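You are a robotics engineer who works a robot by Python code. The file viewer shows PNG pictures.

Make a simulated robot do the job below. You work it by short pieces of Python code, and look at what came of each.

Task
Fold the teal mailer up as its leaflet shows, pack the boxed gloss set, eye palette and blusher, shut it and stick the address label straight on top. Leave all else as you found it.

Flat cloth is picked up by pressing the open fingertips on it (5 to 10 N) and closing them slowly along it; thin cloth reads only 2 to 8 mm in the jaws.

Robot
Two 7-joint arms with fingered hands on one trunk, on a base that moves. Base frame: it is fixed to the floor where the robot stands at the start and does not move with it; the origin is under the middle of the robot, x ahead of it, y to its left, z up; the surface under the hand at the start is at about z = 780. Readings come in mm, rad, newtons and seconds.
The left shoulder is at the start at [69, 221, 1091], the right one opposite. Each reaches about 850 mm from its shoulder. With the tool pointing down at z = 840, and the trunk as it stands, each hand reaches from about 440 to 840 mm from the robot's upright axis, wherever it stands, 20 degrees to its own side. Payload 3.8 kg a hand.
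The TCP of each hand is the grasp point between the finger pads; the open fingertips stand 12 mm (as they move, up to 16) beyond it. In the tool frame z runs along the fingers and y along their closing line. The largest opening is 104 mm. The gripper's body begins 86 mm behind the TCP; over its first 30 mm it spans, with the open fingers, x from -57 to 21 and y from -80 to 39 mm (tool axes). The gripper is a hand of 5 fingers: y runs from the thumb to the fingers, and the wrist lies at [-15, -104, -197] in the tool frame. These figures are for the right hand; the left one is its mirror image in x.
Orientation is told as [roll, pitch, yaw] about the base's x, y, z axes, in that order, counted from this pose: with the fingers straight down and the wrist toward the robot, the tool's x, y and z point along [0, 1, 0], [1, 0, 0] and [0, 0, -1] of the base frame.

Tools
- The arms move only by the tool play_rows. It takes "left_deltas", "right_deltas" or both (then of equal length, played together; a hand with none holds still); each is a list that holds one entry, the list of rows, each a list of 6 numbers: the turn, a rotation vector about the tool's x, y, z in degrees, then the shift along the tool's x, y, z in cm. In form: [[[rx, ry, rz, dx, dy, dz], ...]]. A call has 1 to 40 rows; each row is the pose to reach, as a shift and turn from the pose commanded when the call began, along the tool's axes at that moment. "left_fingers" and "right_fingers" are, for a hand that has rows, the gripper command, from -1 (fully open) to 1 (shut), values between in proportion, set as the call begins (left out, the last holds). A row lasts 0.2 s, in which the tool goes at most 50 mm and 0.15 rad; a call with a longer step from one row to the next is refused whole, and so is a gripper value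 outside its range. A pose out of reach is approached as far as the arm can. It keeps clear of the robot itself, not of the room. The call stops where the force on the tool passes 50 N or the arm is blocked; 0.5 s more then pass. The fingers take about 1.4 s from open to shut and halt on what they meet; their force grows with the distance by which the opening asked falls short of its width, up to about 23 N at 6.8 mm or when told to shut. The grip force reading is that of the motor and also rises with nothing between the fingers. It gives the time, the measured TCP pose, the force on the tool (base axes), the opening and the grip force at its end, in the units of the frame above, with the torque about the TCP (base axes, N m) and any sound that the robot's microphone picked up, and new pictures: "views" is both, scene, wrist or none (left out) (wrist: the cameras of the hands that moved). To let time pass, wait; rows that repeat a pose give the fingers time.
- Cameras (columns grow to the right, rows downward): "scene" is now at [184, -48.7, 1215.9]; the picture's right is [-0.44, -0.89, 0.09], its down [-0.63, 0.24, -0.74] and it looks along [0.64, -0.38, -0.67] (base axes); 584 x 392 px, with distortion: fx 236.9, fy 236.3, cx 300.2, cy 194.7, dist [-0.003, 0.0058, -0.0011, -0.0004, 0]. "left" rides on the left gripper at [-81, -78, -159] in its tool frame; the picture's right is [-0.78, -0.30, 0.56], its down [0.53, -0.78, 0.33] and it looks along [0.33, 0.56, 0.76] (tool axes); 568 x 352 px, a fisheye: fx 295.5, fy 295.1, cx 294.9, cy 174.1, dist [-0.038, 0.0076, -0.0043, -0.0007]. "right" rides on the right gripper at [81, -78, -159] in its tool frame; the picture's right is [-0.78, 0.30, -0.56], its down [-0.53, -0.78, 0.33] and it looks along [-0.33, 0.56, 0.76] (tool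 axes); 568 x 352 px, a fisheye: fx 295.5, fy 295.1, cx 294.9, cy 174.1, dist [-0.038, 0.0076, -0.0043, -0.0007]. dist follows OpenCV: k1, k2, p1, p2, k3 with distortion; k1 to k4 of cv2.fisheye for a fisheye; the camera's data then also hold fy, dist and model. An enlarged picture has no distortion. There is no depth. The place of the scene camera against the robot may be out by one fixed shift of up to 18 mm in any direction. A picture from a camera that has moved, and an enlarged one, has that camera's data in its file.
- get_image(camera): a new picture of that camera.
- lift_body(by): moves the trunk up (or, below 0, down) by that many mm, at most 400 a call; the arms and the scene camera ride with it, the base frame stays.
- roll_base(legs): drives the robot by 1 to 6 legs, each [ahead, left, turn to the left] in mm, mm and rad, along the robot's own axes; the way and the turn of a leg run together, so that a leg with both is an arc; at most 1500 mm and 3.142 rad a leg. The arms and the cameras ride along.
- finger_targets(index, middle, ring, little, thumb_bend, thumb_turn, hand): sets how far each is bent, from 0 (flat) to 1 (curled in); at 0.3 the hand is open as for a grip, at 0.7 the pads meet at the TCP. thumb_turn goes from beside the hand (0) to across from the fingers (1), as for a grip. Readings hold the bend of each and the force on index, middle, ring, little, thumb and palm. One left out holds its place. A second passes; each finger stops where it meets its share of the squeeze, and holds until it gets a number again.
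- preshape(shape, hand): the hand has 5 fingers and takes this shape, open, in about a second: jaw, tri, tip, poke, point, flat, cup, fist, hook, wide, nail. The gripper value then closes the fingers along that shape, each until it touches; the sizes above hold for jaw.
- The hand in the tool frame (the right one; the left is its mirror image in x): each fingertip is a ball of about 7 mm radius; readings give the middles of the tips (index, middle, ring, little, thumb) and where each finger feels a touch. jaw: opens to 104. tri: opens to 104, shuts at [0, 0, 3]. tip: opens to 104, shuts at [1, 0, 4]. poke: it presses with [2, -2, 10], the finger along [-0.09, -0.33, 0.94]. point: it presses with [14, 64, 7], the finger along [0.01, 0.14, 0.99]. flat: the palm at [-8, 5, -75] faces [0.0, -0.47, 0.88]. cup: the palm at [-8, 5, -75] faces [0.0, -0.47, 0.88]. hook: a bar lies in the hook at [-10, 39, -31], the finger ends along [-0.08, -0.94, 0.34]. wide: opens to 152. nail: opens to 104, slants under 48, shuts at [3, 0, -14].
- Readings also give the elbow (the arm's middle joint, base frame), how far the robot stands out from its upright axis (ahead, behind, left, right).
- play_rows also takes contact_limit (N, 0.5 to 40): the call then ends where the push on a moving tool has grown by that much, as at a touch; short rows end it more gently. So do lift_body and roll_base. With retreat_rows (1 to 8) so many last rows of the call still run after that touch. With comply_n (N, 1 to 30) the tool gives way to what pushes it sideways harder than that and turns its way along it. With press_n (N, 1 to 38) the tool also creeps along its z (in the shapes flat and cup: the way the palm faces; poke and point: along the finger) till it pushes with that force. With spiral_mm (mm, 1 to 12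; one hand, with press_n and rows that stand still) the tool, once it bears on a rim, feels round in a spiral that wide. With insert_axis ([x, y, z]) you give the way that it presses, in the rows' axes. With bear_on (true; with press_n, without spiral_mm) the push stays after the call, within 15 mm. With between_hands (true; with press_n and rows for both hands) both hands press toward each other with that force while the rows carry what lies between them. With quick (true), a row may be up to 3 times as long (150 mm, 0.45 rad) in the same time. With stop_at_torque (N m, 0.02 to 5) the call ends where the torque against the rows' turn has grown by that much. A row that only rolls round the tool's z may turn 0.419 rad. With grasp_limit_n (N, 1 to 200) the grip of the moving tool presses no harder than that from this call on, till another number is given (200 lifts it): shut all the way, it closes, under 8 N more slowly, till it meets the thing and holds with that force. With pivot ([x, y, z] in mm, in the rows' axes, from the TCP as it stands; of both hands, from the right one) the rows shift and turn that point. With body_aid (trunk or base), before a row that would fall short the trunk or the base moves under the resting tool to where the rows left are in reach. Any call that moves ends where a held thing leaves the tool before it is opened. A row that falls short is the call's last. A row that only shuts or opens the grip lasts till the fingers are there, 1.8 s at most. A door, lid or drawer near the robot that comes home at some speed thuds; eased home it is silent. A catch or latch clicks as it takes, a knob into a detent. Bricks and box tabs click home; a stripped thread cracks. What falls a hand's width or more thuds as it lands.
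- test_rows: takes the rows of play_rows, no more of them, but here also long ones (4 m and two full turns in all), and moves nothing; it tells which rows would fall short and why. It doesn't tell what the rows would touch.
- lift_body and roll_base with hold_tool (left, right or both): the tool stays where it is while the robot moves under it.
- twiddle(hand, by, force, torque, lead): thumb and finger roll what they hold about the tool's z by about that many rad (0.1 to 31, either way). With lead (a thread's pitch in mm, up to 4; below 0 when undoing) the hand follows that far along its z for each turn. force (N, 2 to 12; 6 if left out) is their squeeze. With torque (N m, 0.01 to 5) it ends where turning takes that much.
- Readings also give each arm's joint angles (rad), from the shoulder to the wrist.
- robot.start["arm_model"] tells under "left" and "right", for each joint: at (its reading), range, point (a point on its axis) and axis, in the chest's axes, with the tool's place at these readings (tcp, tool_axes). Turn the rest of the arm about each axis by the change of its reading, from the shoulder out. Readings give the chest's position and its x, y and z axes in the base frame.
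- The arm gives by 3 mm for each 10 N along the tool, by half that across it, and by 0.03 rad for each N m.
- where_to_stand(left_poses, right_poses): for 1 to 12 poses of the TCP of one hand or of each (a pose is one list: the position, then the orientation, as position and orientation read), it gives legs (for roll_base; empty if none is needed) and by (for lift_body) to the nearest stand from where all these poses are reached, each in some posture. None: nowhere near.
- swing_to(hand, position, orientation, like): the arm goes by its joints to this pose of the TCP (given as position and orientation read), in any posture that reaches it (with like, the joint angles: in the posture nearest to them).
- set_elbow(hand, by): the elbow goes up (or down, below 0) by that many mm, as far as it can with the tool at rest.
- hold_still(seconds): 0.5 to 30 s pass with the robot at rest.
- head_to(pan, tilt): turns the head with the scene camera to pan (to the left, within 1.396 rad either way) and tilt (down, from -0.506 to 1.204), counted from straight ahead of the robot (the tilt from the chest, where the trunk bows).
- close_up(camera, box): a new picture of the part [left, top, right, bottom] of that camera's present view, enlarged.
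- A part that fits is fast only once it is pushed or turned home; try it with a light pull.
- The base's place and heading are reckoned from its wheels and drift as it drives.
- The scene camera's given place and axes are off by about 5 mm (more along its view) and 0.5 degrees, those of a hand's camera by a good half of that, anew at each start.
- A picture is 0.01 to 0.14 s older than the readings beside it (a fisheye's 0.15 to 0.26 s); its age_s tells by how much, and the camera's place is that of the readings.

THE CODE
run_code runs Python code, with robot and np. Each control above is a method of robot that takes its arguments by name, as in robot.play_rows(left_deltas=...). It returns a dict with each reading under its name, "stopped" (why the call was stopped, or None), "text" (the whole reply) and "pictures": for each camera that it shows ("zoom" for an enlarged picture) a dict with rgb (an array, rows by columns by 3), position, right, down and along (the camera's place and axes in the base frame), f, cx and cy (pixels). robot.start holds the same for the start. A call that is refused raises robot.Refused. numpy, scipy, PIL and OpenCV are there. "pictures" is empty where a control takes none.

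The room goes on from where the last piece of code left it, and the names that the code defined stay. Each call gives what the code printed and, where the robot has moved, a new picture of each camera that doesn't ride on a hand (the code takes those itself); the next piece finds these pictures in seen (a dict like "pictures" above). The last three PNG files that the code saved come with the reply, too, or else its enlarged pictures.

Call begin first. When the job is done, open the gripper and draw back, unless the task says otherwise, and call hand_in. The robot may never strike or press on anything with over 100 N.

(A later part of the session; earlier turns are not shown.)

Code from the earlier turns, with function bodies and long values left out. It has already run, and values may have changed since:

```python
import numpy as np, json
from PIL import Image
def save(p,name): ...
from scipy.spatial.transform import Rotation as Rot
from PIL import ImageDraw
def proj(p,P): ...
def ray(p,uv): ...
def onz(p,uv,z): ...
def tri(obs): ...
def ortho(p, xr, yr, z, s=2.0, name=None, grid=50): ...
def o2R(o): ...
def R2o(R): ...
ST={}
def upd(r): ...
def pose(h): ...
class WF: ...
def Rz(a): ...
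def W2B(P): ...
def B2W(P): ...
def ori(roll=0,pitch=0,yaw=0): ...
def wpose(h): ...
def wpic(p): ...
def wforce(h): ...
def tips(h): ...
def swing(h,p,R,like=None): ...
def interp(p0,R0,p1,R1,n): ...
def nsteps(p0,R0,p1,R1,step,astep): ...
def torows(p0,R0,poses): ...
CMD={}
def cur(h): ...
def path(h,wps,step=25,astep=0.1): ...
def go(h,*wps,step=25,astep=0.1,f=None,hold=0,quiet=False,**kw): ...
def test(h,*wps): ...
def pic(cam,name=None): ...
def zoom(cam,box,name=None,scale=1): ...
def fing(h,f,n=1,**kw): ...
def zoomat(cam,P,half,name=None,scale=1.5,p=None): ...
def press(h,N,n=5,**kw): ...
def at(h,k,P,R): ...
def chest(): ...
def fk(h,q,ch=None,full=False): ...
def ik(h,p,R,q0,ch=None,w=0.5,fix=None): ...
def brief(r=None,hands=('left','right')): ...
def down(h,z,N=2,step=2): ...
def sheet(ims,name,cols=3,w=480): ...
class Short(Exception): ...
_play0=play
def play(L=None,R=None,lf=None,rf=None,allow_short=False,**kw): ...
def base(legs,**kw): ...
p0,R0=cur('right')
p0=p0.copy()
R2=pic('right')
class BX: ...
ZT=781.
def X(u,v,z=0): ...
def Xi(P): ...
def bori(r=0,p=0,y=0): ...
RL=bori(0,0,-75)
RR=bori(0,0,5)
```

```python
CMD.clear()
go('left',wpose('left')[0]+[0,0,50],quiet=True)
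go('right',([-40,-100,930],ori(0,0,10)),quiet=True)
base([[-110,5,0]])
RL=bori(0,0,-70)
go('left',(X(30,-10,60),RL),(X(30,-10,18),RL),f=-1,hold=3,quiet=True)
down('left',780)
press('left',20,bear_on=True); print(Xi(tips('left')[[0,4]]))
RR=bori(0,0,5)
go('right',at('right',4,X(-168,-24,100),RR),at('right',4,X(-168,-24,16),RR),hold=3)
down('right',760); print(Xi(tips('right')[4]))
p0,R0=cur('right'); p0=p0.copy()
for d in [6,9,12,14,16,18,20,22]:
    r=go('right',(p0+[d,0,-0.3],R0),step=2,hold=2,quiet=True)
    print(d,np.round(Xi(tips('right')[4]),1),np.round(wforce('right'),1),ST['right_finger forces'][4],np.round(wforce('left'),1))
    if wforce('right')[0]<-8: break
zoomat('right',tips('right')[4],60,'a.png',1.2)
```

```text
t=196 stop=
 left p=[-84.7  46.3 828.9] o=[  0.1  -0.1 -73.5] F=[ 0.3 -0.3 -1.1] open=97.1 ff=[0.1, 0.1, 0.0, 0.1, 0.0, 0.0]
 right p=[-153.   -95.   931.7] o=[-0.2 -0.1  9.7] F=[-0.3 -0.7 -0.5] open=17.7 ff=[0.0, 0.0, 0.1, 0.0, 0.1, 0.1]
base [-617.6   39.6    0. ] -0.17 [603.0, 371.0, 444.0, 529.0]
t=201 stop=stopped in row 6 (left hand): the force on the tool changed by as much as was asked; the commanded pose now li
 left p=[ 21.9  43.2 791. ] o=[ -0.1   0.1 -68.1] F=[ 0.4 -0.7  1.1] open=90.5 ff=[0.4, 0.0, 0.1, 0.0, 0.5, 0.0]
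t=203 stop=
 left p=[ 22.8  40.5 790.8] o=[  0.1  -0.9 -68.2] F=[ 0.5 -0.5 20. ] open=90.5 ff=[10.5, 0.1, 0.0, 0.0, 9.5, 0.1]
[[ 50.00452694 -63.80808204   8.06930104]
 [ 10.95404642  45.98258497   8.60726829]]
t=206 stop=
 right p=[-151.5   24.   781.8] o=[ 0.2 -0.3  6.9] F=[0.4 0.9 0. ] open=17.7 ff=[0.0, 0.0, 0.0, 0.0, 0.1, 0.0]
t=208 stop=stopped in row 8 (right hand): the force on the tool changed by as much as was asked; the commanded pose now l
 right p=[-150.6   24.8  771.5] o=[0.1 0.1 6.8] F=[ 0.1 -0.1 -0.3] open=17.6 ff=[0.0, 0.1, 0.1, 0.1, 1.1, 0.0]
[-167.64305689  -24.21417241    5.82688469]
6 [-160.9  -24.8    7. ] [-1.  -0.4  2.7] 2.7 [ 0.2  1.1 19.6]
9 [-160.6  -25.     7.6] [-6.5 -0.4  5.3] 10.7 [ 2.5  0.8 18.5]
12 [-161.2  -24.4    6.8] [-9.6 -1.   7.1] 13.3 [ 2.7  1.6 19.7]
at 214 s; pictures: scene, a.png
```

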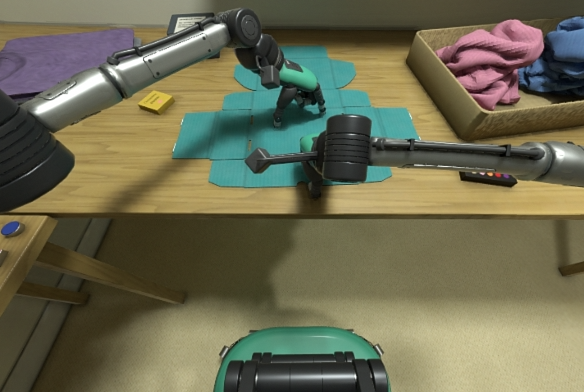

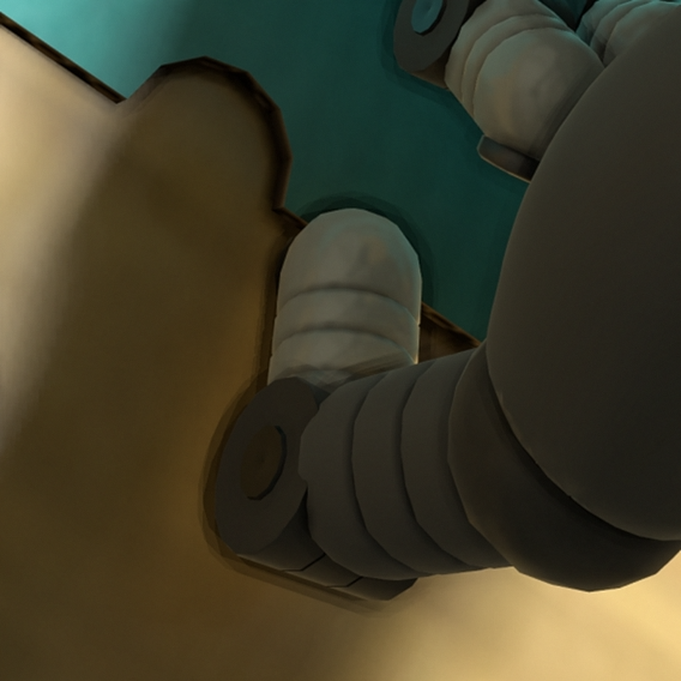

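```python
p0,R0=cur('right'); p0=p0.copy(); ims=[]
for th in [1.5,3,5,8,12,17]:
    t=np.radians(th)
    r=go('right',(p0+[76*(1-np.cos(t)),0,76*np.sin(t)],R0),step=1.5,hold=3,quiet=True)
    print(th,np.round(Xi(tips('right')[4]),1),np.round(wforce('right'),1),ST['right_finger forces'][4],np.round(wforce('left'),1))
    ims.append(zoomat('right',tips('right')[4],70))
    if ST['right_finger forces'][4]<0.3: break
sheet(ims,'a.png')
print(ST['text'])
```

```text
1.5 [-161.3  -24.4    9.5] [-6.3 -0.5  3.1] 9.3 [ 1.5  1.  19.5]
3 [-161.3  -24.8    6.8] [-7.2 -0.3 -1.1] 10.0 [ 0.7  1.6 19.8]
5 [-159.9  -23.5    9.6] [-6.9 -0.6 -0.6] 10.2 [ 2.1  0.4 20.5]
8 [-159.4  -24.2   11.9] [-7.2 -1.4 -0.2] 12.0 [ 1.5  1.  19.8]
12 [-159.8  -24.8   16.6] [-7.2 -0.9 -2.4] 14.0 [ 1.2  0.  19.7]
17 [-158.6  -23.9   23.9] [-7.3 -0.1 -1. ] 14.5 [ 1.3  0.2 20. ]
clock: 226.3
left_position: [686.4, -205.6, 790.3]
left_orientation: [0.002, -0.013, -1.441]
left_wrist_force: [1.3, -0.1, 20.0]
left_mean force: [1.61, 0.63, 19.8]
left_still pressing with: 20
left_ft_torque: [0.03, 0.01, -0.1]
left_opening: 88.5
left_gripper_force: 0.0
left_shape: tip
left_bend: [0.33, 0.93, 0.95, 0.96, 0.38, 0.98]
left_finger forces: [10.2, 0.0, 0.0, 0.1, 9.6, 0.1]
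left_fingertips: [[0.4, 54.8, 2.7], [8.9, -4.2, -46.8], [25.0, -6.6, -55.3], [37.0, -7.9, -60.0], [0.8, -59.7, 1.5]]
left_touch: [[-2.6, 59.3, 8.2], -, -, -, [-3.1, -65.4, 7.3]]
left_joint angles: [1.562, 0.374, -1.4, 1.105, 1.677, -0.965, -0.59]
left_elbow: [482.1, 156.3, 1005.9]
right_position: [527.5, -182.1, 792.2]
right_orientation: [-0.002, 0.0, -0.129]
right_wrist_force: [-7.1, 1.7, -1.0]
right_mean force: [-6.68, 0.49, -1.69]
right_ft_torque: [0.01, -0.07, -0.03]
right_opening: 20.7
right_gripper_force: 7.2
right_shape: fingers
right_bend: [0.93, 0.93, 0.95, 0.96, 0.43, 1.0]
right_finger forces: [0.0, 0.0, 0.0, 0.0, 14.5, 0.0]
right_fingertips: [[3.8, -14.6, -45.5], [-8.5, -2.8, -47.1], [-25.3, -7.4, -54.9], [-36.2, -7.4, -62.4], [2.4, -29.4, -12.7]]
right_touch: [-, -, -, -, [1.9, -24.2, -6.4]]
right_joint angles: [1.499, 0.616, -1.517, 2.091, 0.663, -1.447, 1.377]
right_elbow: [283.3, -479.6, 990.4]
right joints allow a turn about the tool's z of: [1.745, -3.316]
trunk travel left (down, up): [-155.0, 302.0]
robot x, y, heading: [66.8, -48.9, -0.253]
stands out: [708.0, 371.0, 374.0, 419.0]
chest position: [98.0, -56.5, 1077.9]
chest axes: [[0.9419, -0.2421, -0.2329], [0.249, 0.9685, 0.0], [0.2256, -0.058, 0.9725]]
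head pan, tilt: [0.0, 0.799]
at 227 s; pictures: scene, a.png
```

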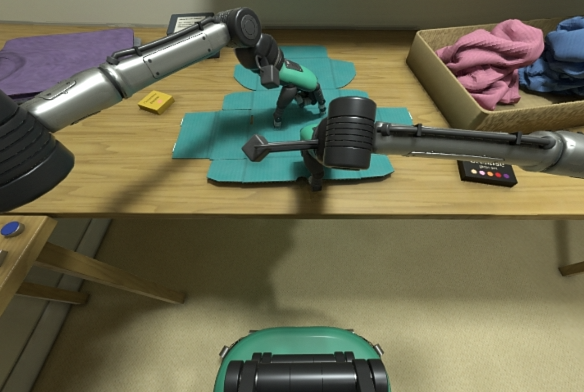

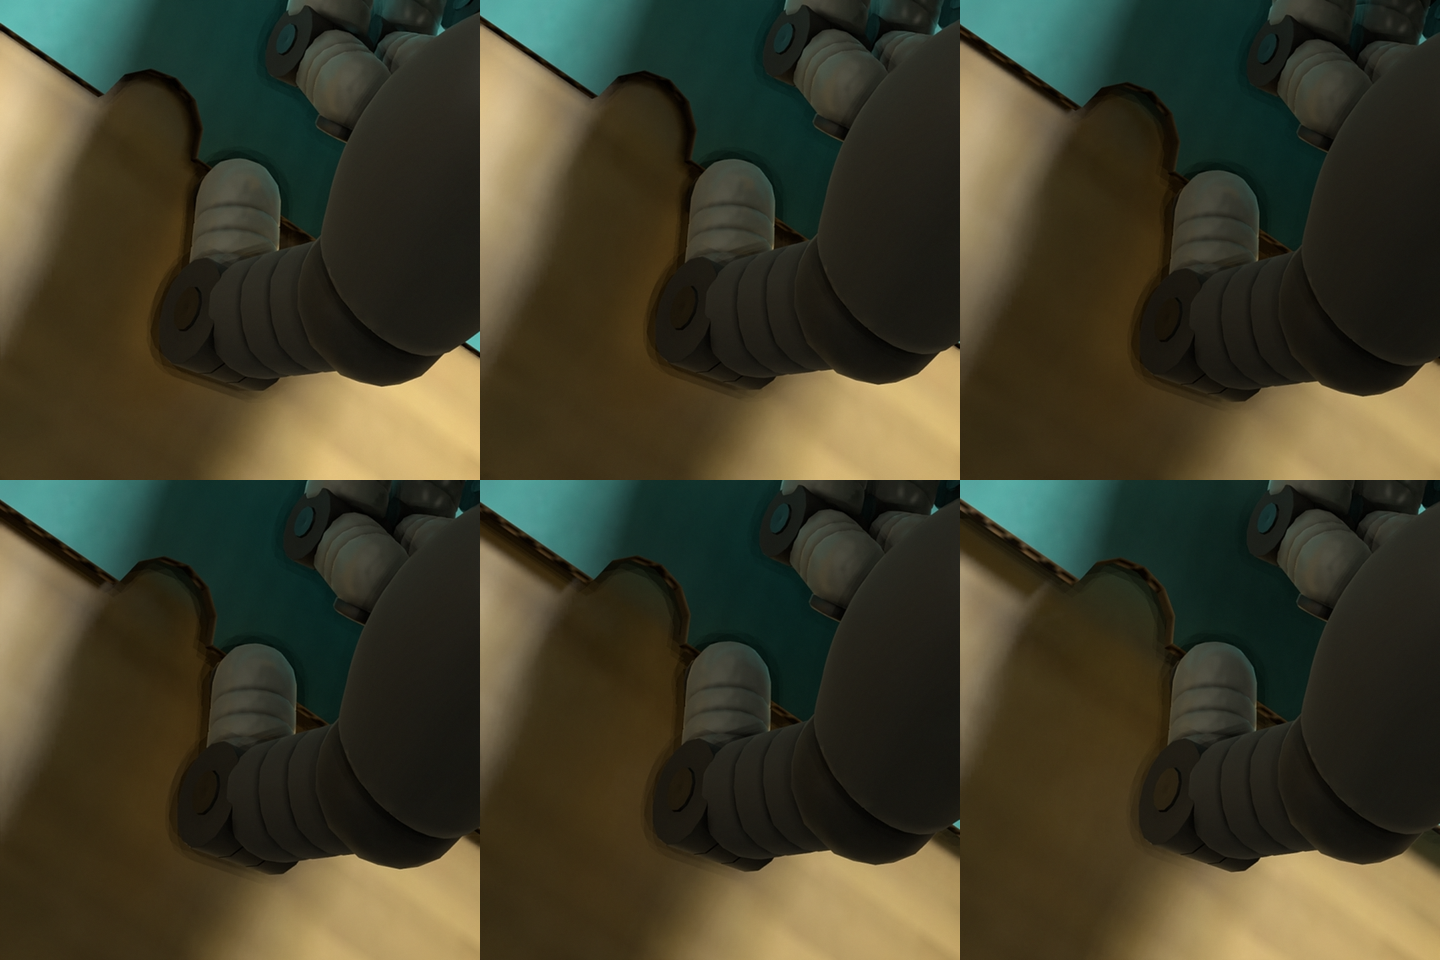

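```python
def mforce(h): 
    k=h+'_mean force'
    return np.round(Rz(-WF.psi)@np.array(ST[k] if (k in ST and k in ST['text']) else ST[h+'_wrist_force']),2)
ims=[]
for th,back in [(24,0.5),(31,1.0),(38,1.5),(46,2)]:
    t=np.radians(th)
    r=go('right',(p0+[76*(1-np.cos(t))-back,0,76*np.sin(t)-2*(th-17)/29],R0),step=2,hold=3,quiet=True)
    print(th,np.round(Xi(tips('right')[4]),1),mforce('right'),ST['right_finger forces'][4],ST.get('right_touch'))
    ims.append(zoomat('right',tips('right')[4],70))
    if ST['right_finger forces'][4]<0.3: break
sheet(ims,'a.png')
```

```text
24 [-154.8  -24.1   31.9] [-7.48 -0.77 -1.84] 14.5 [None, None, None, None, [0.7, -24.0, -5.8]]
31 [-151.6  -25.1   41.4] [-6.96 -0.97 -1.54] 10.3 [None, None, None, None, [-0.2, -24.2, -5.0]]
38 [-146.5  -24.7   49.2] [-7.76 -1.27 -0.02] 10.9 [None, None, None, None, [-1.0, -23.9, -6.3]]
46 [-140.7  -24.5   56.2] [-8.61  0.02  2.49] 11.5 [None, None, None, None, [1.2, -23.8, -7.1]]
at 238 s; pictures: scene, a.png
```

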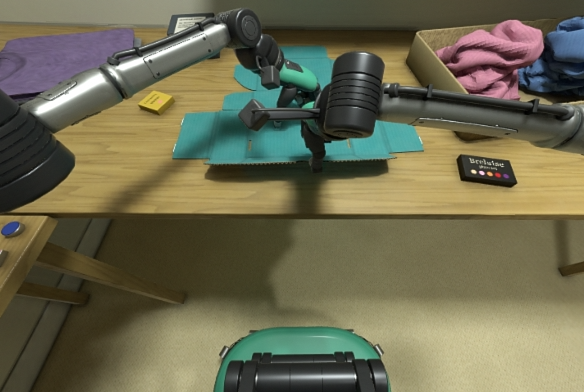

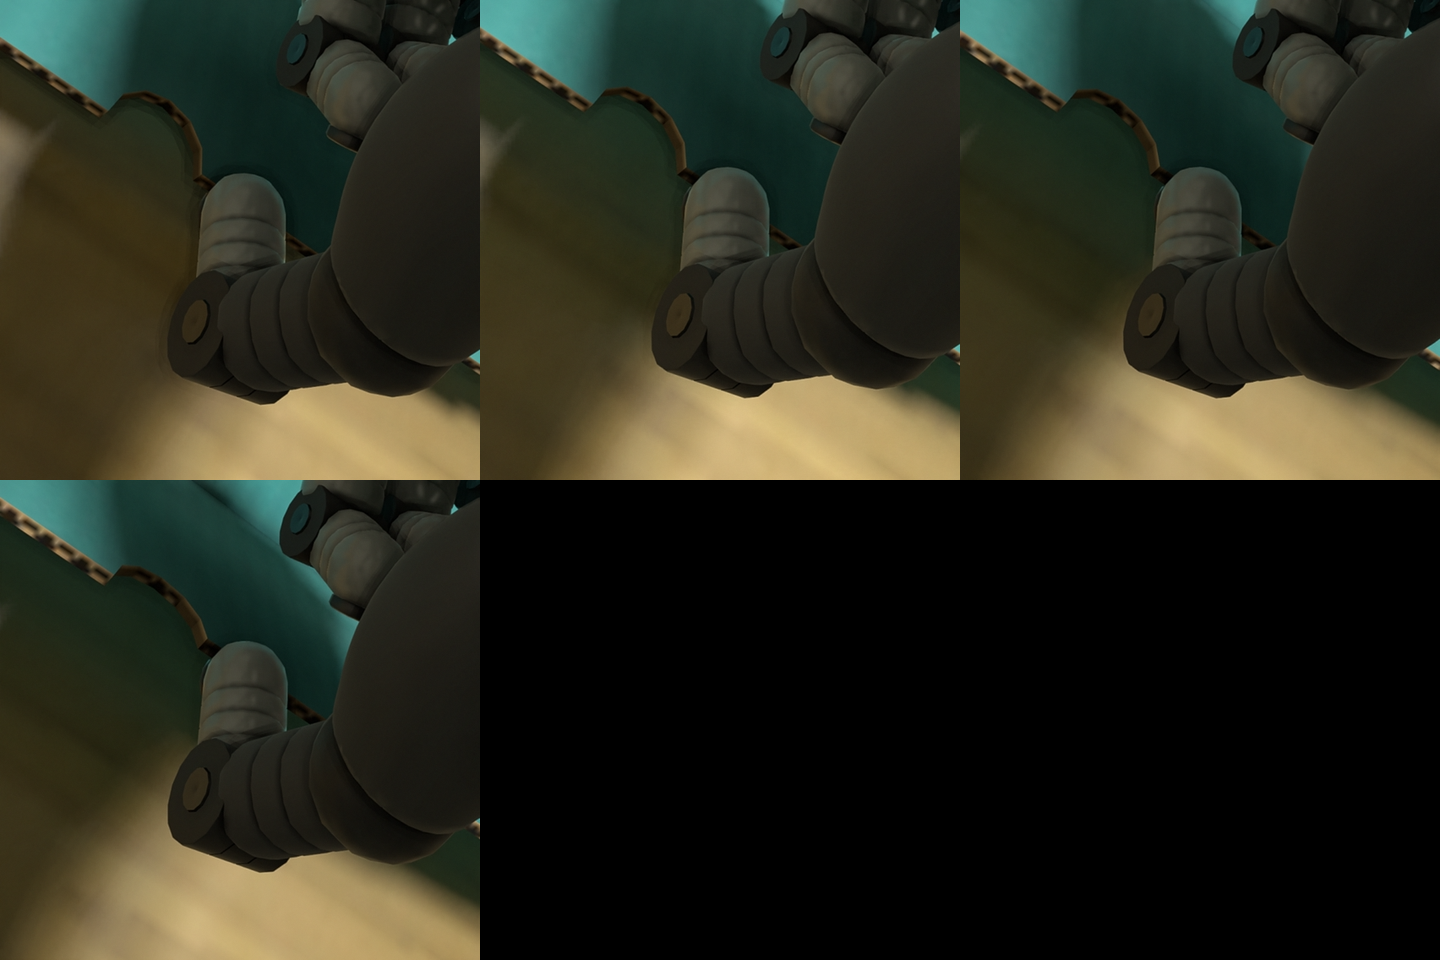

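```python
p1,R1_=cur('right'); p1=p1.copy()
go('right',(p1+[-10,0,-6],R1_),(p1+[-40,0,-6],R1_),step=2,hold=2)
go('right',([-120,-150,900],ori(0,0,10)))
# model of the blank
def Rx(a): return Rot.from_euler('x',a).as_matrix()
def Ry(a): return Rot.from_euler('y',a).as_matrix()
ANG=dict(F=0,B=0,FL=0,FR=0,BL=0,BR=0,SL=0,SR=0,SL2=0,SR2=0,lid=0,DL=0,DR=0,T=0)
HZ=2.5
def panels(A=None):
    A=dict(ANG,**(A or {})); out={}
    def hinge(T,p,ax,deg):
        R=Rot.from_rotvec(np.array(ax,float)*np.radians(deg)).as_matrix(); p=np.array([p[0],p[1],HZ])
        return (T[0]@R, T[0]@(p-R@p)+T[1])
    I=(np.eye(3),np.zeros(3))
    def put(n,T,poly): out[n]=(T,np.array([[a,b,HZ] for a,b in poly],float))
    put('floor',I,[(-76,-114),(76,-114),(76,114),(-76,114)])
    TF=hinge(I,(-76,0),(0,1,0),A['F']); put('F',TF,[(-76,-111.5),(-151,-111.5),(-151,111.5),(-76,111.5)])
    TB=hinge(I,(76,0),(0,-1,0),A['B']); put('B',TB,[(76,-111.5),(151,-111.5),(151,111.5),(76,111.5)])
    TL=hinge(TB,(151,0),(0,-1,0),A['lid']); put('lid',TL,[(151,-103.5),(298,-103.5),(298,103.5),(151,103.5)])
    put('T',hinge(TL,(298,0),(0,-1,0),A['T']),[(298,-99),(355,-99),(367,-87),(367,87),(355,99),(298,99)])
    for s,n in((1,'L'),(-1,'R')):
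        put('F'+n,hinge(TF,(0,111.5*s),(s,0,0),A['F'+n]),[(-79,111.5*s),(-79,183*s),(-134,183*s),(-146,158*s),(-149,111.5*s)])
        put('B'+n,hinge(TB,(0,111.5*s),(s,0,0),A['B'+n]),[(79,111.5*s),(79,183*s),(134,183*s),(146,158*s),(149,111.5*s)])
        put('D'+n,hinge(TL,(0,103.5*s),(s,0,0),A['D'+n]),[(153,103.5*s),(160,124*s),(185,150*s),(218,168.5*s),(272,168.5*s),(293,103.5*s)])
        T1=hinge(I,(0,114*s),(s,0,0),A['S'+n]); put('S'+n,T1,[(-77,114*s),(-77,190*s),(77,190*s),(77,114*s)])
        a2=A['S'+n+'2']; a2=a2 if isinstance(a2,(tuple,list)) else (a2/2,a2/2)
        T2=hinge(T1,(0,190*s),(s,0,0),a2[0]); put('sp'+n,T2,[(-73,190*s),(-73,197.5*s),(73,197.5*s),(73,190*s)])
        T3=hinge(T2,(0,197.5*s),(s,0,0),a2[1]); put('I'+n,T3,[(-73,197.5*s),(-71,269*s),(71,269*s),(73,197.5*s)])
    return out
def ppt(n,u,v,w=0,A=None):
    T=panels(A)[n][0]; return X(*(T[0]@np.array([u,v,HZ+w])+T[1]))
def overlay(p,name=None,A=None,scale=2,off=(0,0,0),only=None):
    im=Image.fromarray(np.asarray(p['rgb']).astype(np.uint8)); im=im.resize((int(im.width*scale),int(im.height*scale)),Image.LANCZOS); d=ImageDraw.Draw(im)
    for n,(T,poly) in panels(A).items():
        if only and n not in only: continue
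        P=np.array([X(*(T[0]@q+T[1])) for q in poly])+off
        for i in range(len(P)):
            seg=np.linspace(P[i],P[(i+1)%len(P)],8); uv=(proj(p,seg)+0.5)*scale
            if np.abs(uv).max()<5000: d.line([tuple(x) for x in uv],fill=(255,0,0),width=1)
    if name: im.save(name)
    return im
R2=pic('right'); overlay(R2,'a.png',dict(F=20))
```

```text
t=245 stop=
 right p=[-155.8   24.1  818.4] o=[ 0.  -0.1  6.8] F=[ 0.  -0.1  0.4] open=18.2 ff=[0.0, 0.0, 0.0, 0.0, 0.1, 0.0]
t=247 stop=
 right p=[-120.6 -151.7  901.2] o=[ 0.3 -0.4  9.6] F=[0.6 0.2 0.5] open=17.8 ff=[0.0, 0.0, 0.0, 0.0, 0.1, 0.1]
at 247 s; pictures: scene, a.png
```

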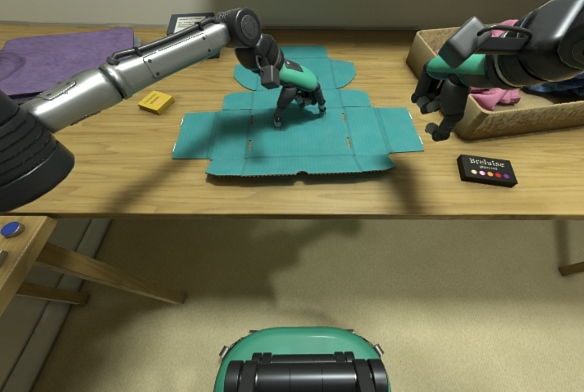

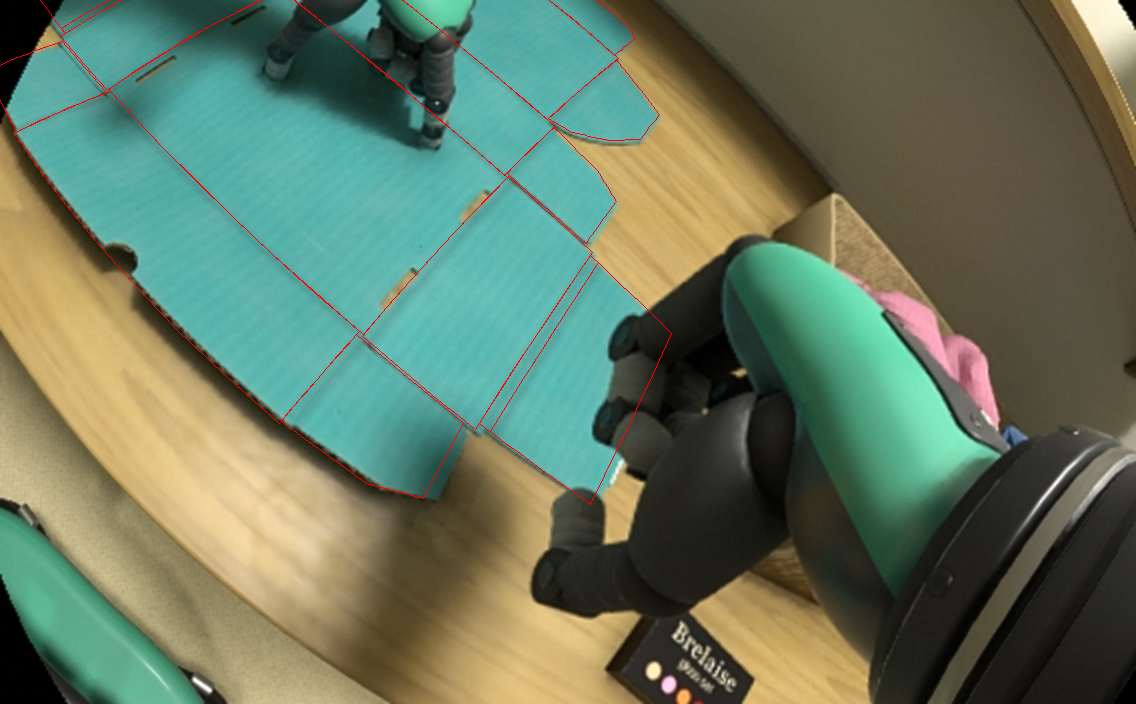

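```python
def stick(h):
    upd(robot.preshape(shape='point',hand=h)); upd(robot.finger_targets(index=0.0,hand=h)); r=upd(robot.hold_still(seconds=0.5)); print(r[h+'_fingertips'],r[h+'_bend'])
stick('right')
RR=bori(0,0,35)
def fw(th,r=60,v=-24,off=9): 
    t=np.radians(th); return X(-76-r*np.cos(t)-off*np.sin(t),v,HZ+r*np.sin(t)-off*np.cos(t))
test('right',at('right',0,X(-185,-24,60),RR),at('right',0,X(-185,-24,11),RR),at('right',0,fw(17),RR),at('right',0,fw(60),RR),at('right',0,fw(110),RR))
```

```text
[[11.8, 96.5, -24.0], [-9.8, -7.3, -57.7], [-24.4, -9.8, -62.5], [-36.7, -9.5, -67.0], [18.2, 30.6, -26.9]] [0.0, 1.0, 1.0, 1.0, 0.99, 0.87]
right hand would fall short: row 2, 3 (row 2: joint 4 at its end (1 is at the shoulder); short by 70.0 mm and 0.175 rad; another posture of the arm reaches the last pose; with body_aid the robot looks for a place from which the rows are in reach)
right fingertips at the last pose, as now bent (base frame): [[591.0, -198.0, 843.0], [504.0, -258.0, 876.0], [507.0, -273.0, 882.0], [512.0, -284.0, 886.0], [529.0, -217.0, 846.0]]
at 253 s; pictures: scene
```

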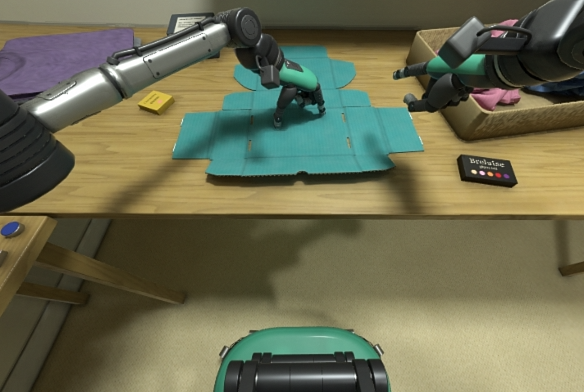

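```python
RR=bori(0,22,35)
wps=[at('right',0,X(-178,-24,70),RR),at('right',0,X(-178,-24,12),RR),at('right',0,fw(17),RR)]+[at('right',0,fw(t),RR) for t in (30,45,60,70)]
t=test('right',*wps)
if 'every row' in t['text']:
    go('right',*wps[:2])
    go('right',*wps[2:],step=4,hold=3); print(mforce('right'),Xi(tips('right')[0]),ST.get('right_touch'))
    brief()
    R2=pic('right'); overlay(R2,'a.png',dict(F=70))
```

```text
every row is in reach
right fingertips at the last pose, as now bent (base frame): [[551.0, -189.0, 837.0], [482.0, -241.0, 906.0], [488.0, -255.0, 913.0], [494.0, -266.0, 917.0], [494.0, -206.0, 864.0]]
t=259 stop=
 right p=[-259.   -47.6  808. ] o=[-0.  21.8 36.7] F=[ 0.2  0.4 -0.1] open=50.4 ff=[0.1, 0.0, 0.0, 0.0, 0.1, 0.0]
t=265 stop=
 right p=[-186.   -44.9  851.2] o=[ 0.1 21.9 37.4] F=[-4.9  1.7 -1. ] open=50.7 ff=[4.1, 0.1, 0.1, 0.0, 0.0, 0.1]
[-3.47  0.4  -1.54] [-105.39612638  -26.75459826   57.31434706] [[6.9, 104.0, -24.5], None, None, None, None]
t=265 stop=
 left p=[ 22.4  40.6 790.9] o=[  0.1  -0.7 -68.2] F=[ 1.1  0.5 20.2] open=88.1 ff=[11.2, 0.1, 0.1, 0.0, 9.1, 0.0]
 right p=[-186.   -44.9  851.2] o=[ 0.1 21.9 37.4] F=[-4.9  1.7 -1. ] open=50.7 ff=[4.1, 0.1, 0.1, 0.0, 0.0, 0.1]
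at 265 s; pictures: scene, a.png
```

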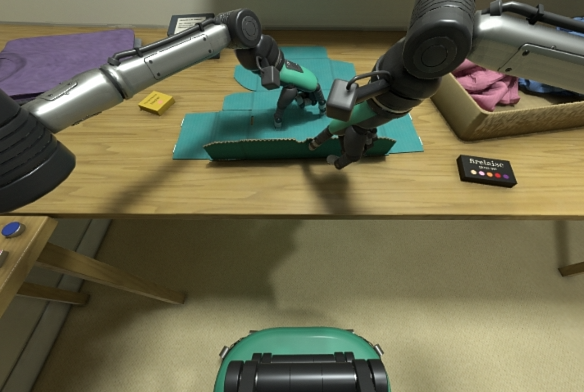

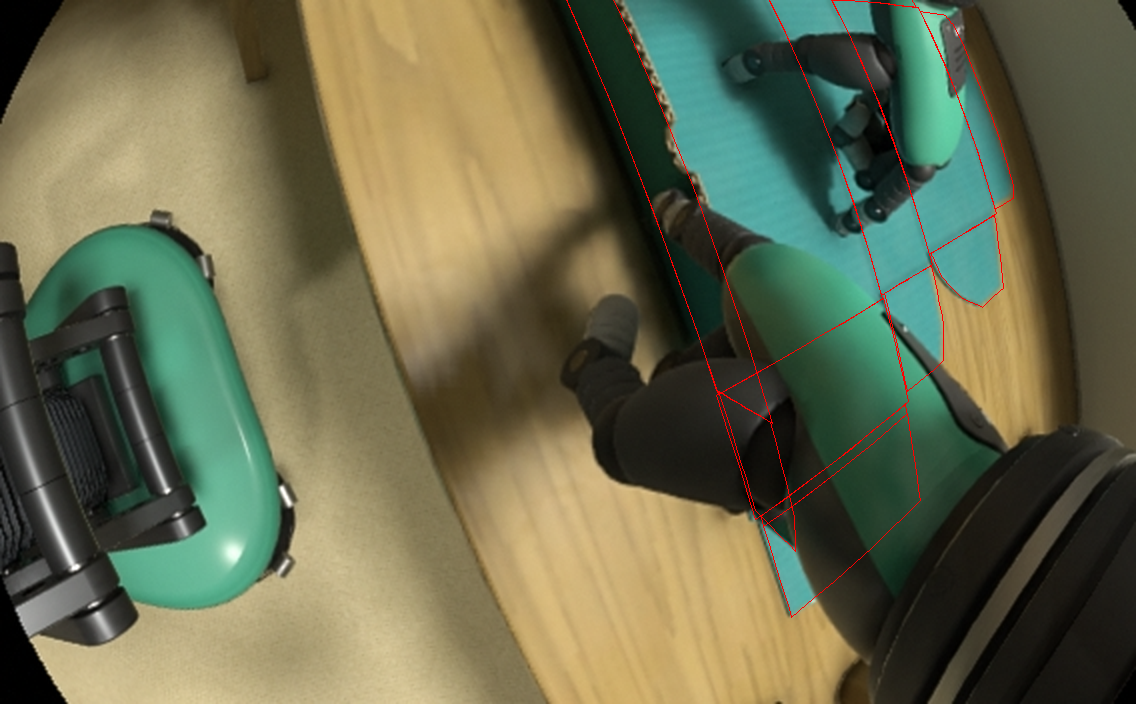

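```python
go('right',*[at('right',0,fw(t),RR) for t in (80,90,100,106)],step=4,hold=3); print(mforce('right'),Xi(tips('right')[0]),ST.get('right_touch'))
R2=pic('right'); a=overlay(R2,None,dict(F=106),only=['F','FL','FR','floor'])
go('right',*[at('right',0,fw(t),RR) for t in (95,80,70)],step=4,hold=3)
go('right',at('right',0,X(-125,-100,110),bori(0,10,35)))
R2=pic('right'); b=overlay(R2,None,dict(F=86),only=['F','FL','FR','floor'])
a.save('a.png'); b.save('b.png')
```

```text
t=271 stop=
 right p=[-150.2  -41.4  856.7] o=[ 0.1 21.8 37.2] F=[-4.7  0.3 -1.2] open=51.4 ff=[4.6, 0.0, 0.1, 0.1, 0.0, 0.0]
[-3.55 -0.15  0.16] [-67.23515203 -24.92451472  63.71348263] [[4.4, 104.8, -24.3], None, None, None, None]
t=274 stop=
 right p=[-187.2  -42.   849.3] o=[ 0.  21.8 36.6] F=[-0.3  0.3 -0.2] open=50.0 ff=[0.1, 0.1, 0.0, 0.1, 0.0, 0.1]
t=276 stop=
 right p=[-201.7 -121.5  885.1] o=[-0.1  9.5 36.7] F=[ 0.5 -0.3  0.1] open=50.2 ff=[0.0, 0.0, 0.0, 0.0, 0.0, 0.0]
at 276 s; pictures: scene, a.png, b.png
```

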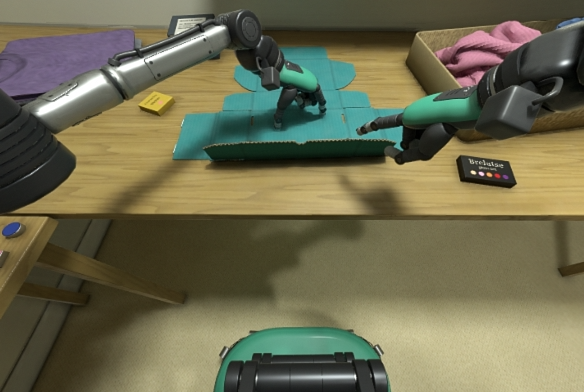

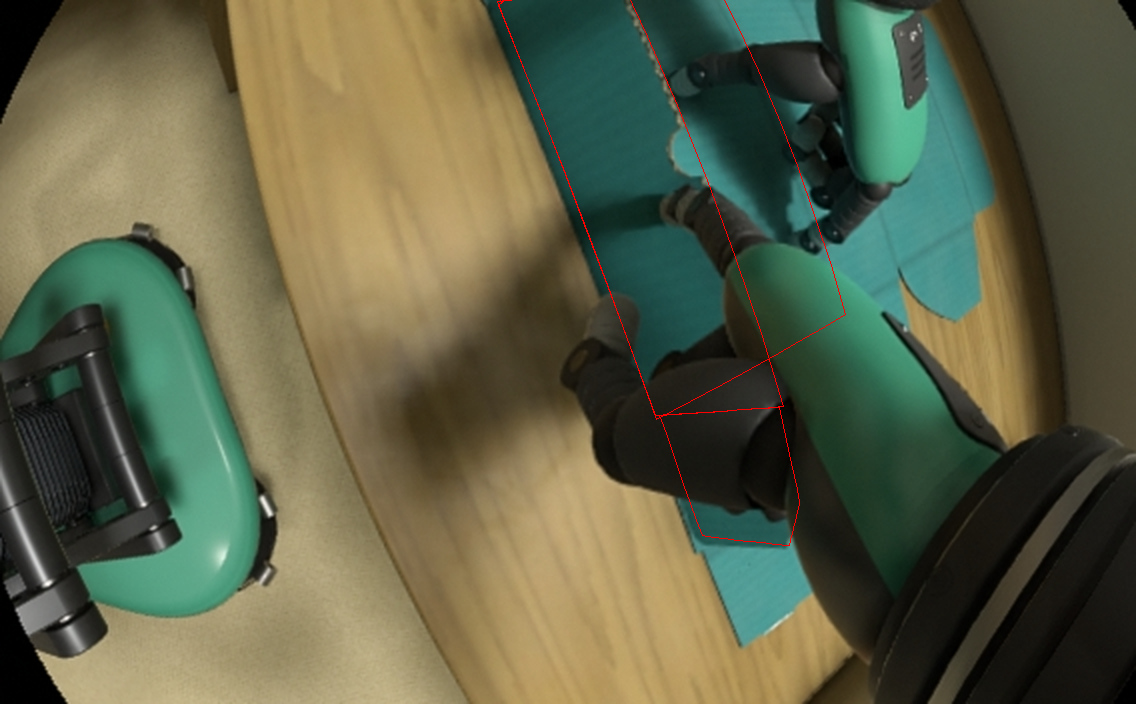

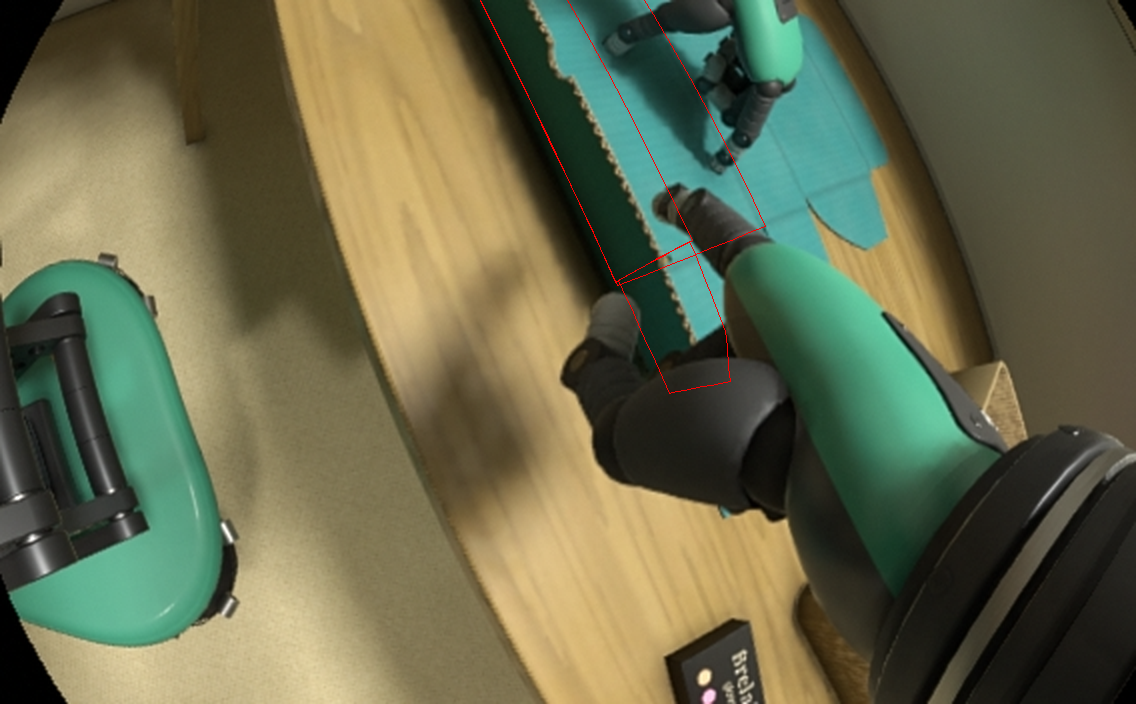

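```python
def fit_angle(p,uv,key,panel,a,b,rng,A=None):
    # angle at which the panel's edge a-b passes through pixel uv
    best=None
    for t in np.arange(rng[0],rng[1],0.5):
        AA=dict(A or {}); AA[key]=t
        T=panels(AA)[panel][0]
        seg=np.array([X(*(T[0]@np.array([q[0],q[1],HZ])+T[1])) for q in (a,b)])
        pts=proj(p,np.linspace(seg[0],seg[1],400)); d=np.linalg.norm(pts-np.array(uv),axis=1).min()
        if best is None or d<best[0]: best=(d,t)
    return best[1],round(best[0],2)
print(fit_angle(R2,(600/2,135/2),'F','F',(-151,-111),(-151,111),(40,120)))
go('right',at('right',0,X(-125,-24,90),RR),at('right',0,fw(62),RR),quiet=True)
go('right',*[at('right',0,fw(t),RR) for t in (70,80,90,100,110,120,126,132)],step=4,hold=3); print(mforce('right'),Xi(tips('right')[0]),ST.get('right_touch'))
r=upd(robot.hold_still(seconds=3)); print(mforce('right'))
R2=pic('right'); a=overlay(R2,None,dict(F=132),only=['F','FL','FR','floor'])
go('right',*[at('right',0,fw(t),RR) for t in (120,110,95,80,70)],step=4,hold=3)
go('right',at('right',0,X(-125,-100,110),bori(0,10,35)))
R2=pic('right'); b=overlay(R2,None,dict(F=88),only=['F','FL','FR','floor'])
a.save('a.png'); b.save('b.png')
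```

```text
(np.float64(70.0), np.float64(0.35))
t=285 stop=
 right p=[-121.1  -40.5  850.2] o=[ 0.1 21.5 37. ] F=[-2.6  2.   2.1] open=50.9 ff=[4.8, 0.1, 0.0, 0.0, 0.0, 0.0]
[-3.59 -1.22  1.36] [-42.44438364 -17.45043882  57.64100965] [[13.6, 105.0, -25.0], None, None, None, None]
[-2.53  0.4   1.7 ]
t=293 stop=
 right p=[-184.2  -42.7  852.9] o=[ 0.  21.7 36.5] F=[-0.3  0.1  0. ] open=53.1 ff=[0.1, 0.1, 0.0, 0.0, 0.1, 0.0]
t=295 stop=
 right p=[-206.4 -124.4  880.3] o=[-0.1  9.7 36.5] F=[ 0.2  0.5 -0.3] open=53.2 ff=[0.0, 0.0, 0.1, 0.1, 0.0, 0.1]
at 295 s; pictures: scene, a.png, b.png
```

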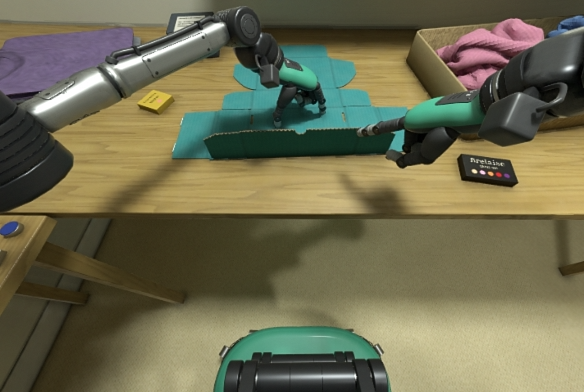

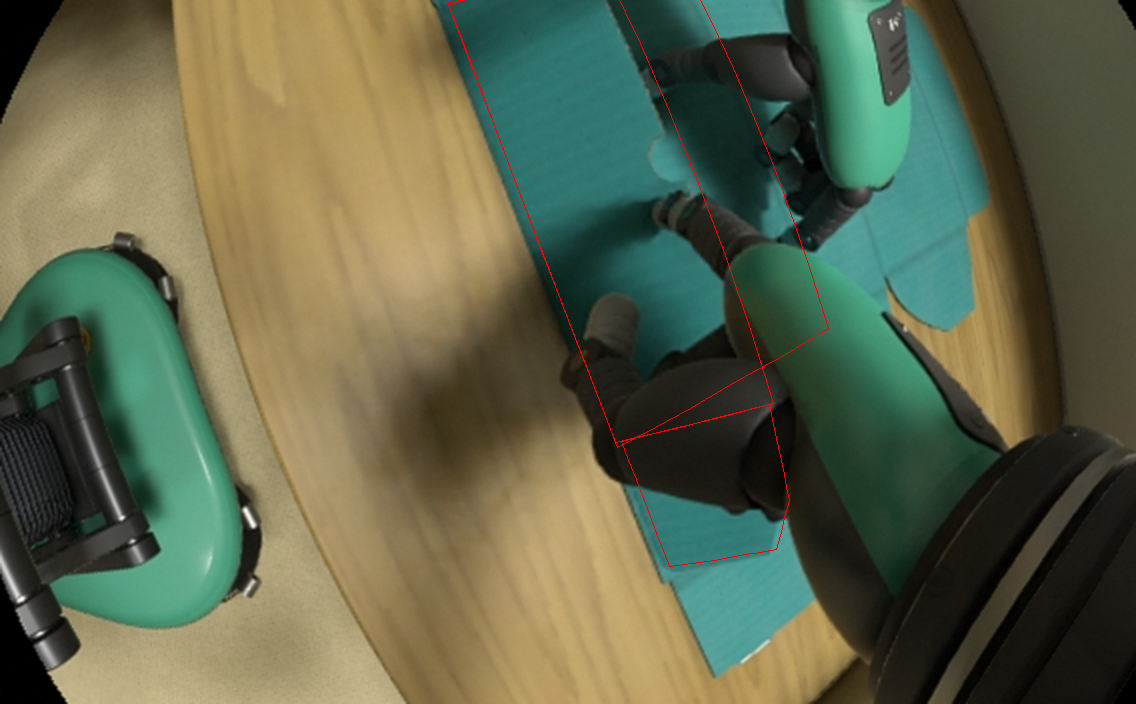

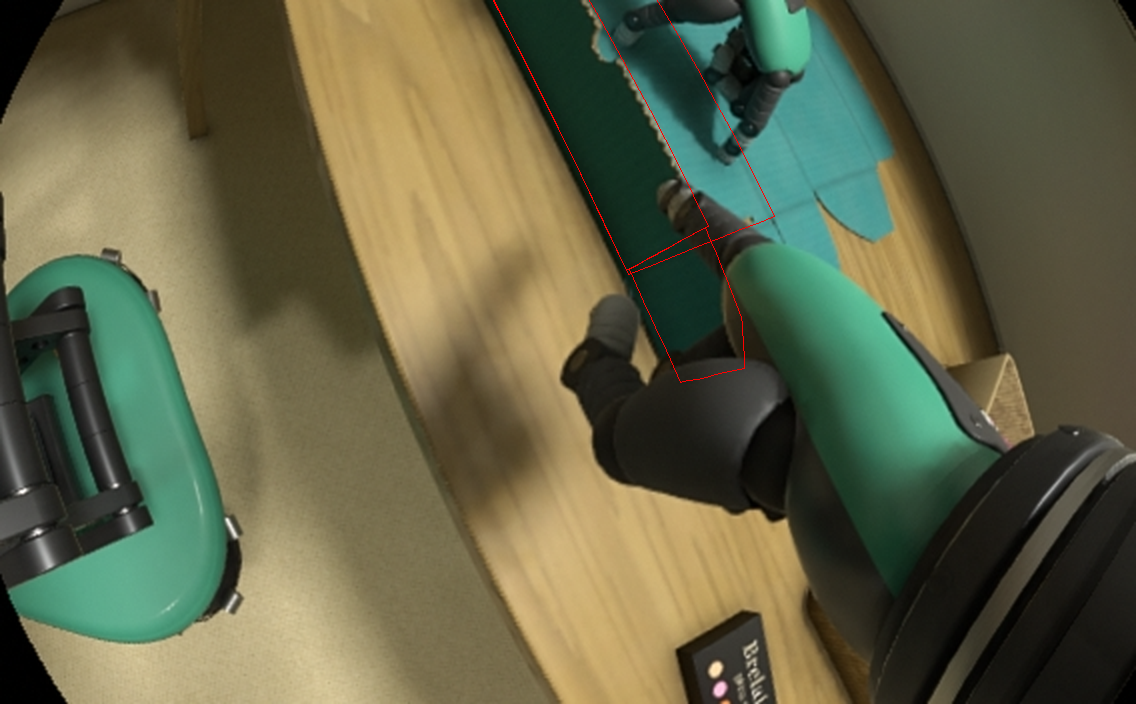

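```python
ANG['F']=87
CMD.pop('left',None)
go('right',([-100,-200,930],ori(0,0,10)),quiet=True)
go('left',wpose('left')[0]+[0,0,12],quiet=True)
RL=bori(-15,0,-88)
go('left',(X(0,0,26),RL),(X(-55,0,26),RL),step=8,hold=2); print(Xi(tips('left')[[0,4]]))
RL2=ori(-15,0,-90)
go('left',(np.array([-178.,52,807]),RL2),step=6,hold=2); print(tips('left')[[0,4]])
go('left',cur('left')[0]+[40,0,0],cur('left')[0]+[50,0,100],([-120,220,960],ori(0,0,-10)))
L1=pic('left'); R2=pic('right')
BX.u=-109; BX.a=0
a=ortho(L1,(-250,450),(-250,360),784,1.4,'a.png',50); b=ortho(R2,(-250,450),(-250,360),784,1.4,'b.png',50)
r=upd(robot.head_to(pan=0,tilt=0.3)); S1=wpic(r['pictures']['scene'])
```

```text
t=304 stop=
 left p=[-63.2  49.7 795.1] o=[-15.6   0.9 -86.5] F=[-0.4 -0.   0.2] open=92.0 ff=[0.1, 0.0, 0.0, 0.0, 0.0, 0.1]
[[-52.6136232  -59.23712434  10.62131627]
 [-56.49910334  58.37539929  13.07230137]]
t=308 stop=
 left p=[-176.5   53.1  796.5] o=[-15.7   1.  -89.8] F=[0.4 0.1 0.3] open=94.8 ff=[0.2, 0.1, 0.0, 0.0, 0.1, 0.1]
[[-177.42388176   -1.96484835  792.53727127]
 [-177.63801965  112.1995762   795.59149969]]
t=313 stop=
 left p=[-117.6  220.   952.8] o=[ 0.5  0.6 -9.9] F=[-1.2  0.7  0.3] open=96.9 ff=[0.0, 0.0, 0.0, 0.1, 0.0, 0.0]
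at 317 s; pictures: scene, a.png, b.png
```

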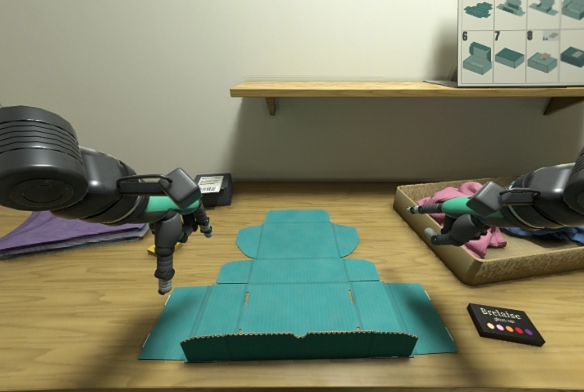

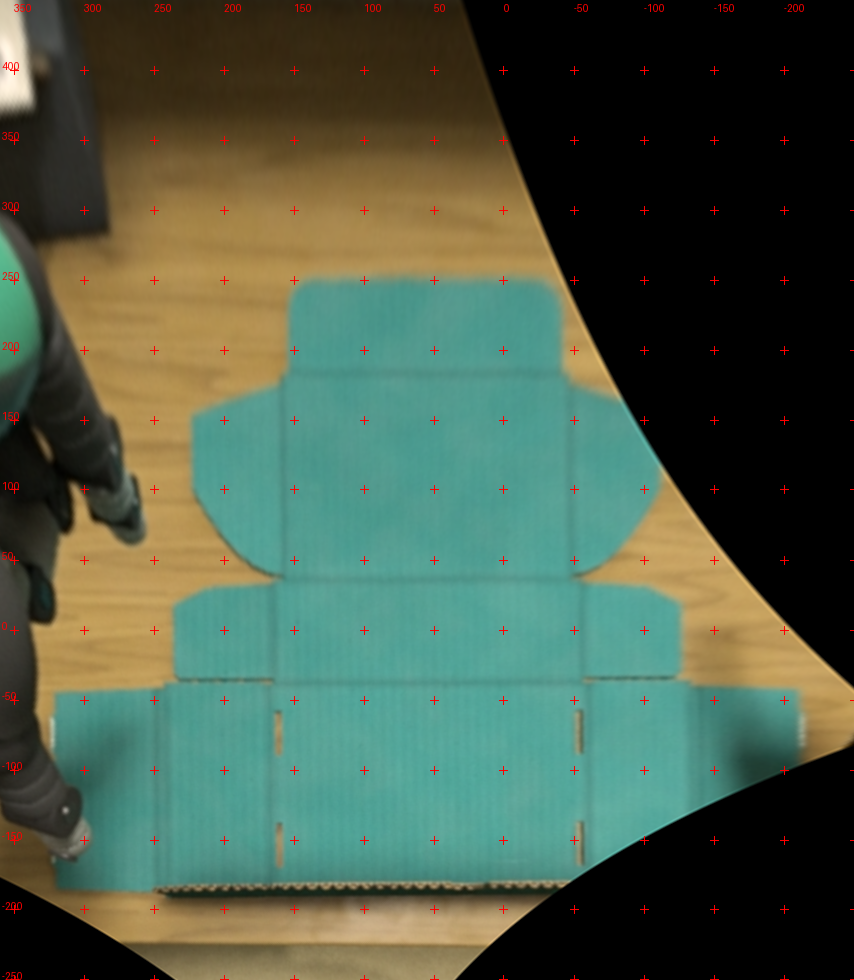

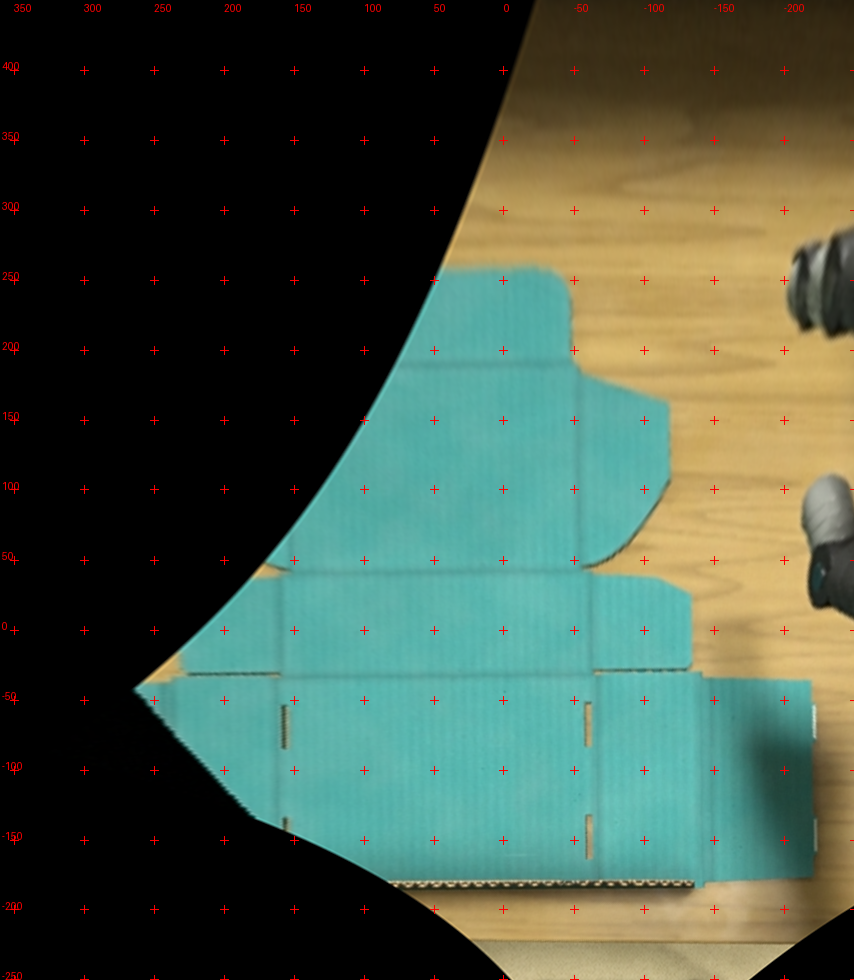

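```python
BX.u=-110.5; BX.v=50; BX.a=0.003
views=[('left',L1),('right',R2),('scene',S1)]
upd(robot.preshape(shape='fist',hand='left')); upd(robot.preshape(shape='fist',hand='right'))
for tilt,pan in((0.8,0),(0.6,0.3),(0.7,-0.3)):
    r=upd(robot.head_to(pan=pan,tilt=tilt)); upd(robot.hold_still(seconds=0.5)); views.append(('scene',pic('scene')))
upd(robot.head_to(pan=0,tilt=0.8))
P=[([-60,-140,900],(0,0,0)),([0,-150,940],(0,10,40)),([-20,-120,900],(0,20,70)),([-100,-60,1000],(0,-10,-15)),([-60,-180,990],(-15,15,20))]
for h,s in(('right',1),('left',-1)):
    for p,o in P:
        q=[p[0],50+(p[1]-50)*s,p[2]]; R=ori(o[0]*s,o[1],o[2]*s)
        try:
            go(h,(q,R),hold=3,quiet=True); upd(robot.hold_still(seconds=0.5)); views.append((h,pic(h)))
        except Short: CMD.clear()
    go(h,([-80,50-280*s,970],ori(0,0,10*s)),quiet=True)
sheet([v[1] for v in views],'a.png',4,380)
```

```text
at 361 s; pictures: scene, a.png
```

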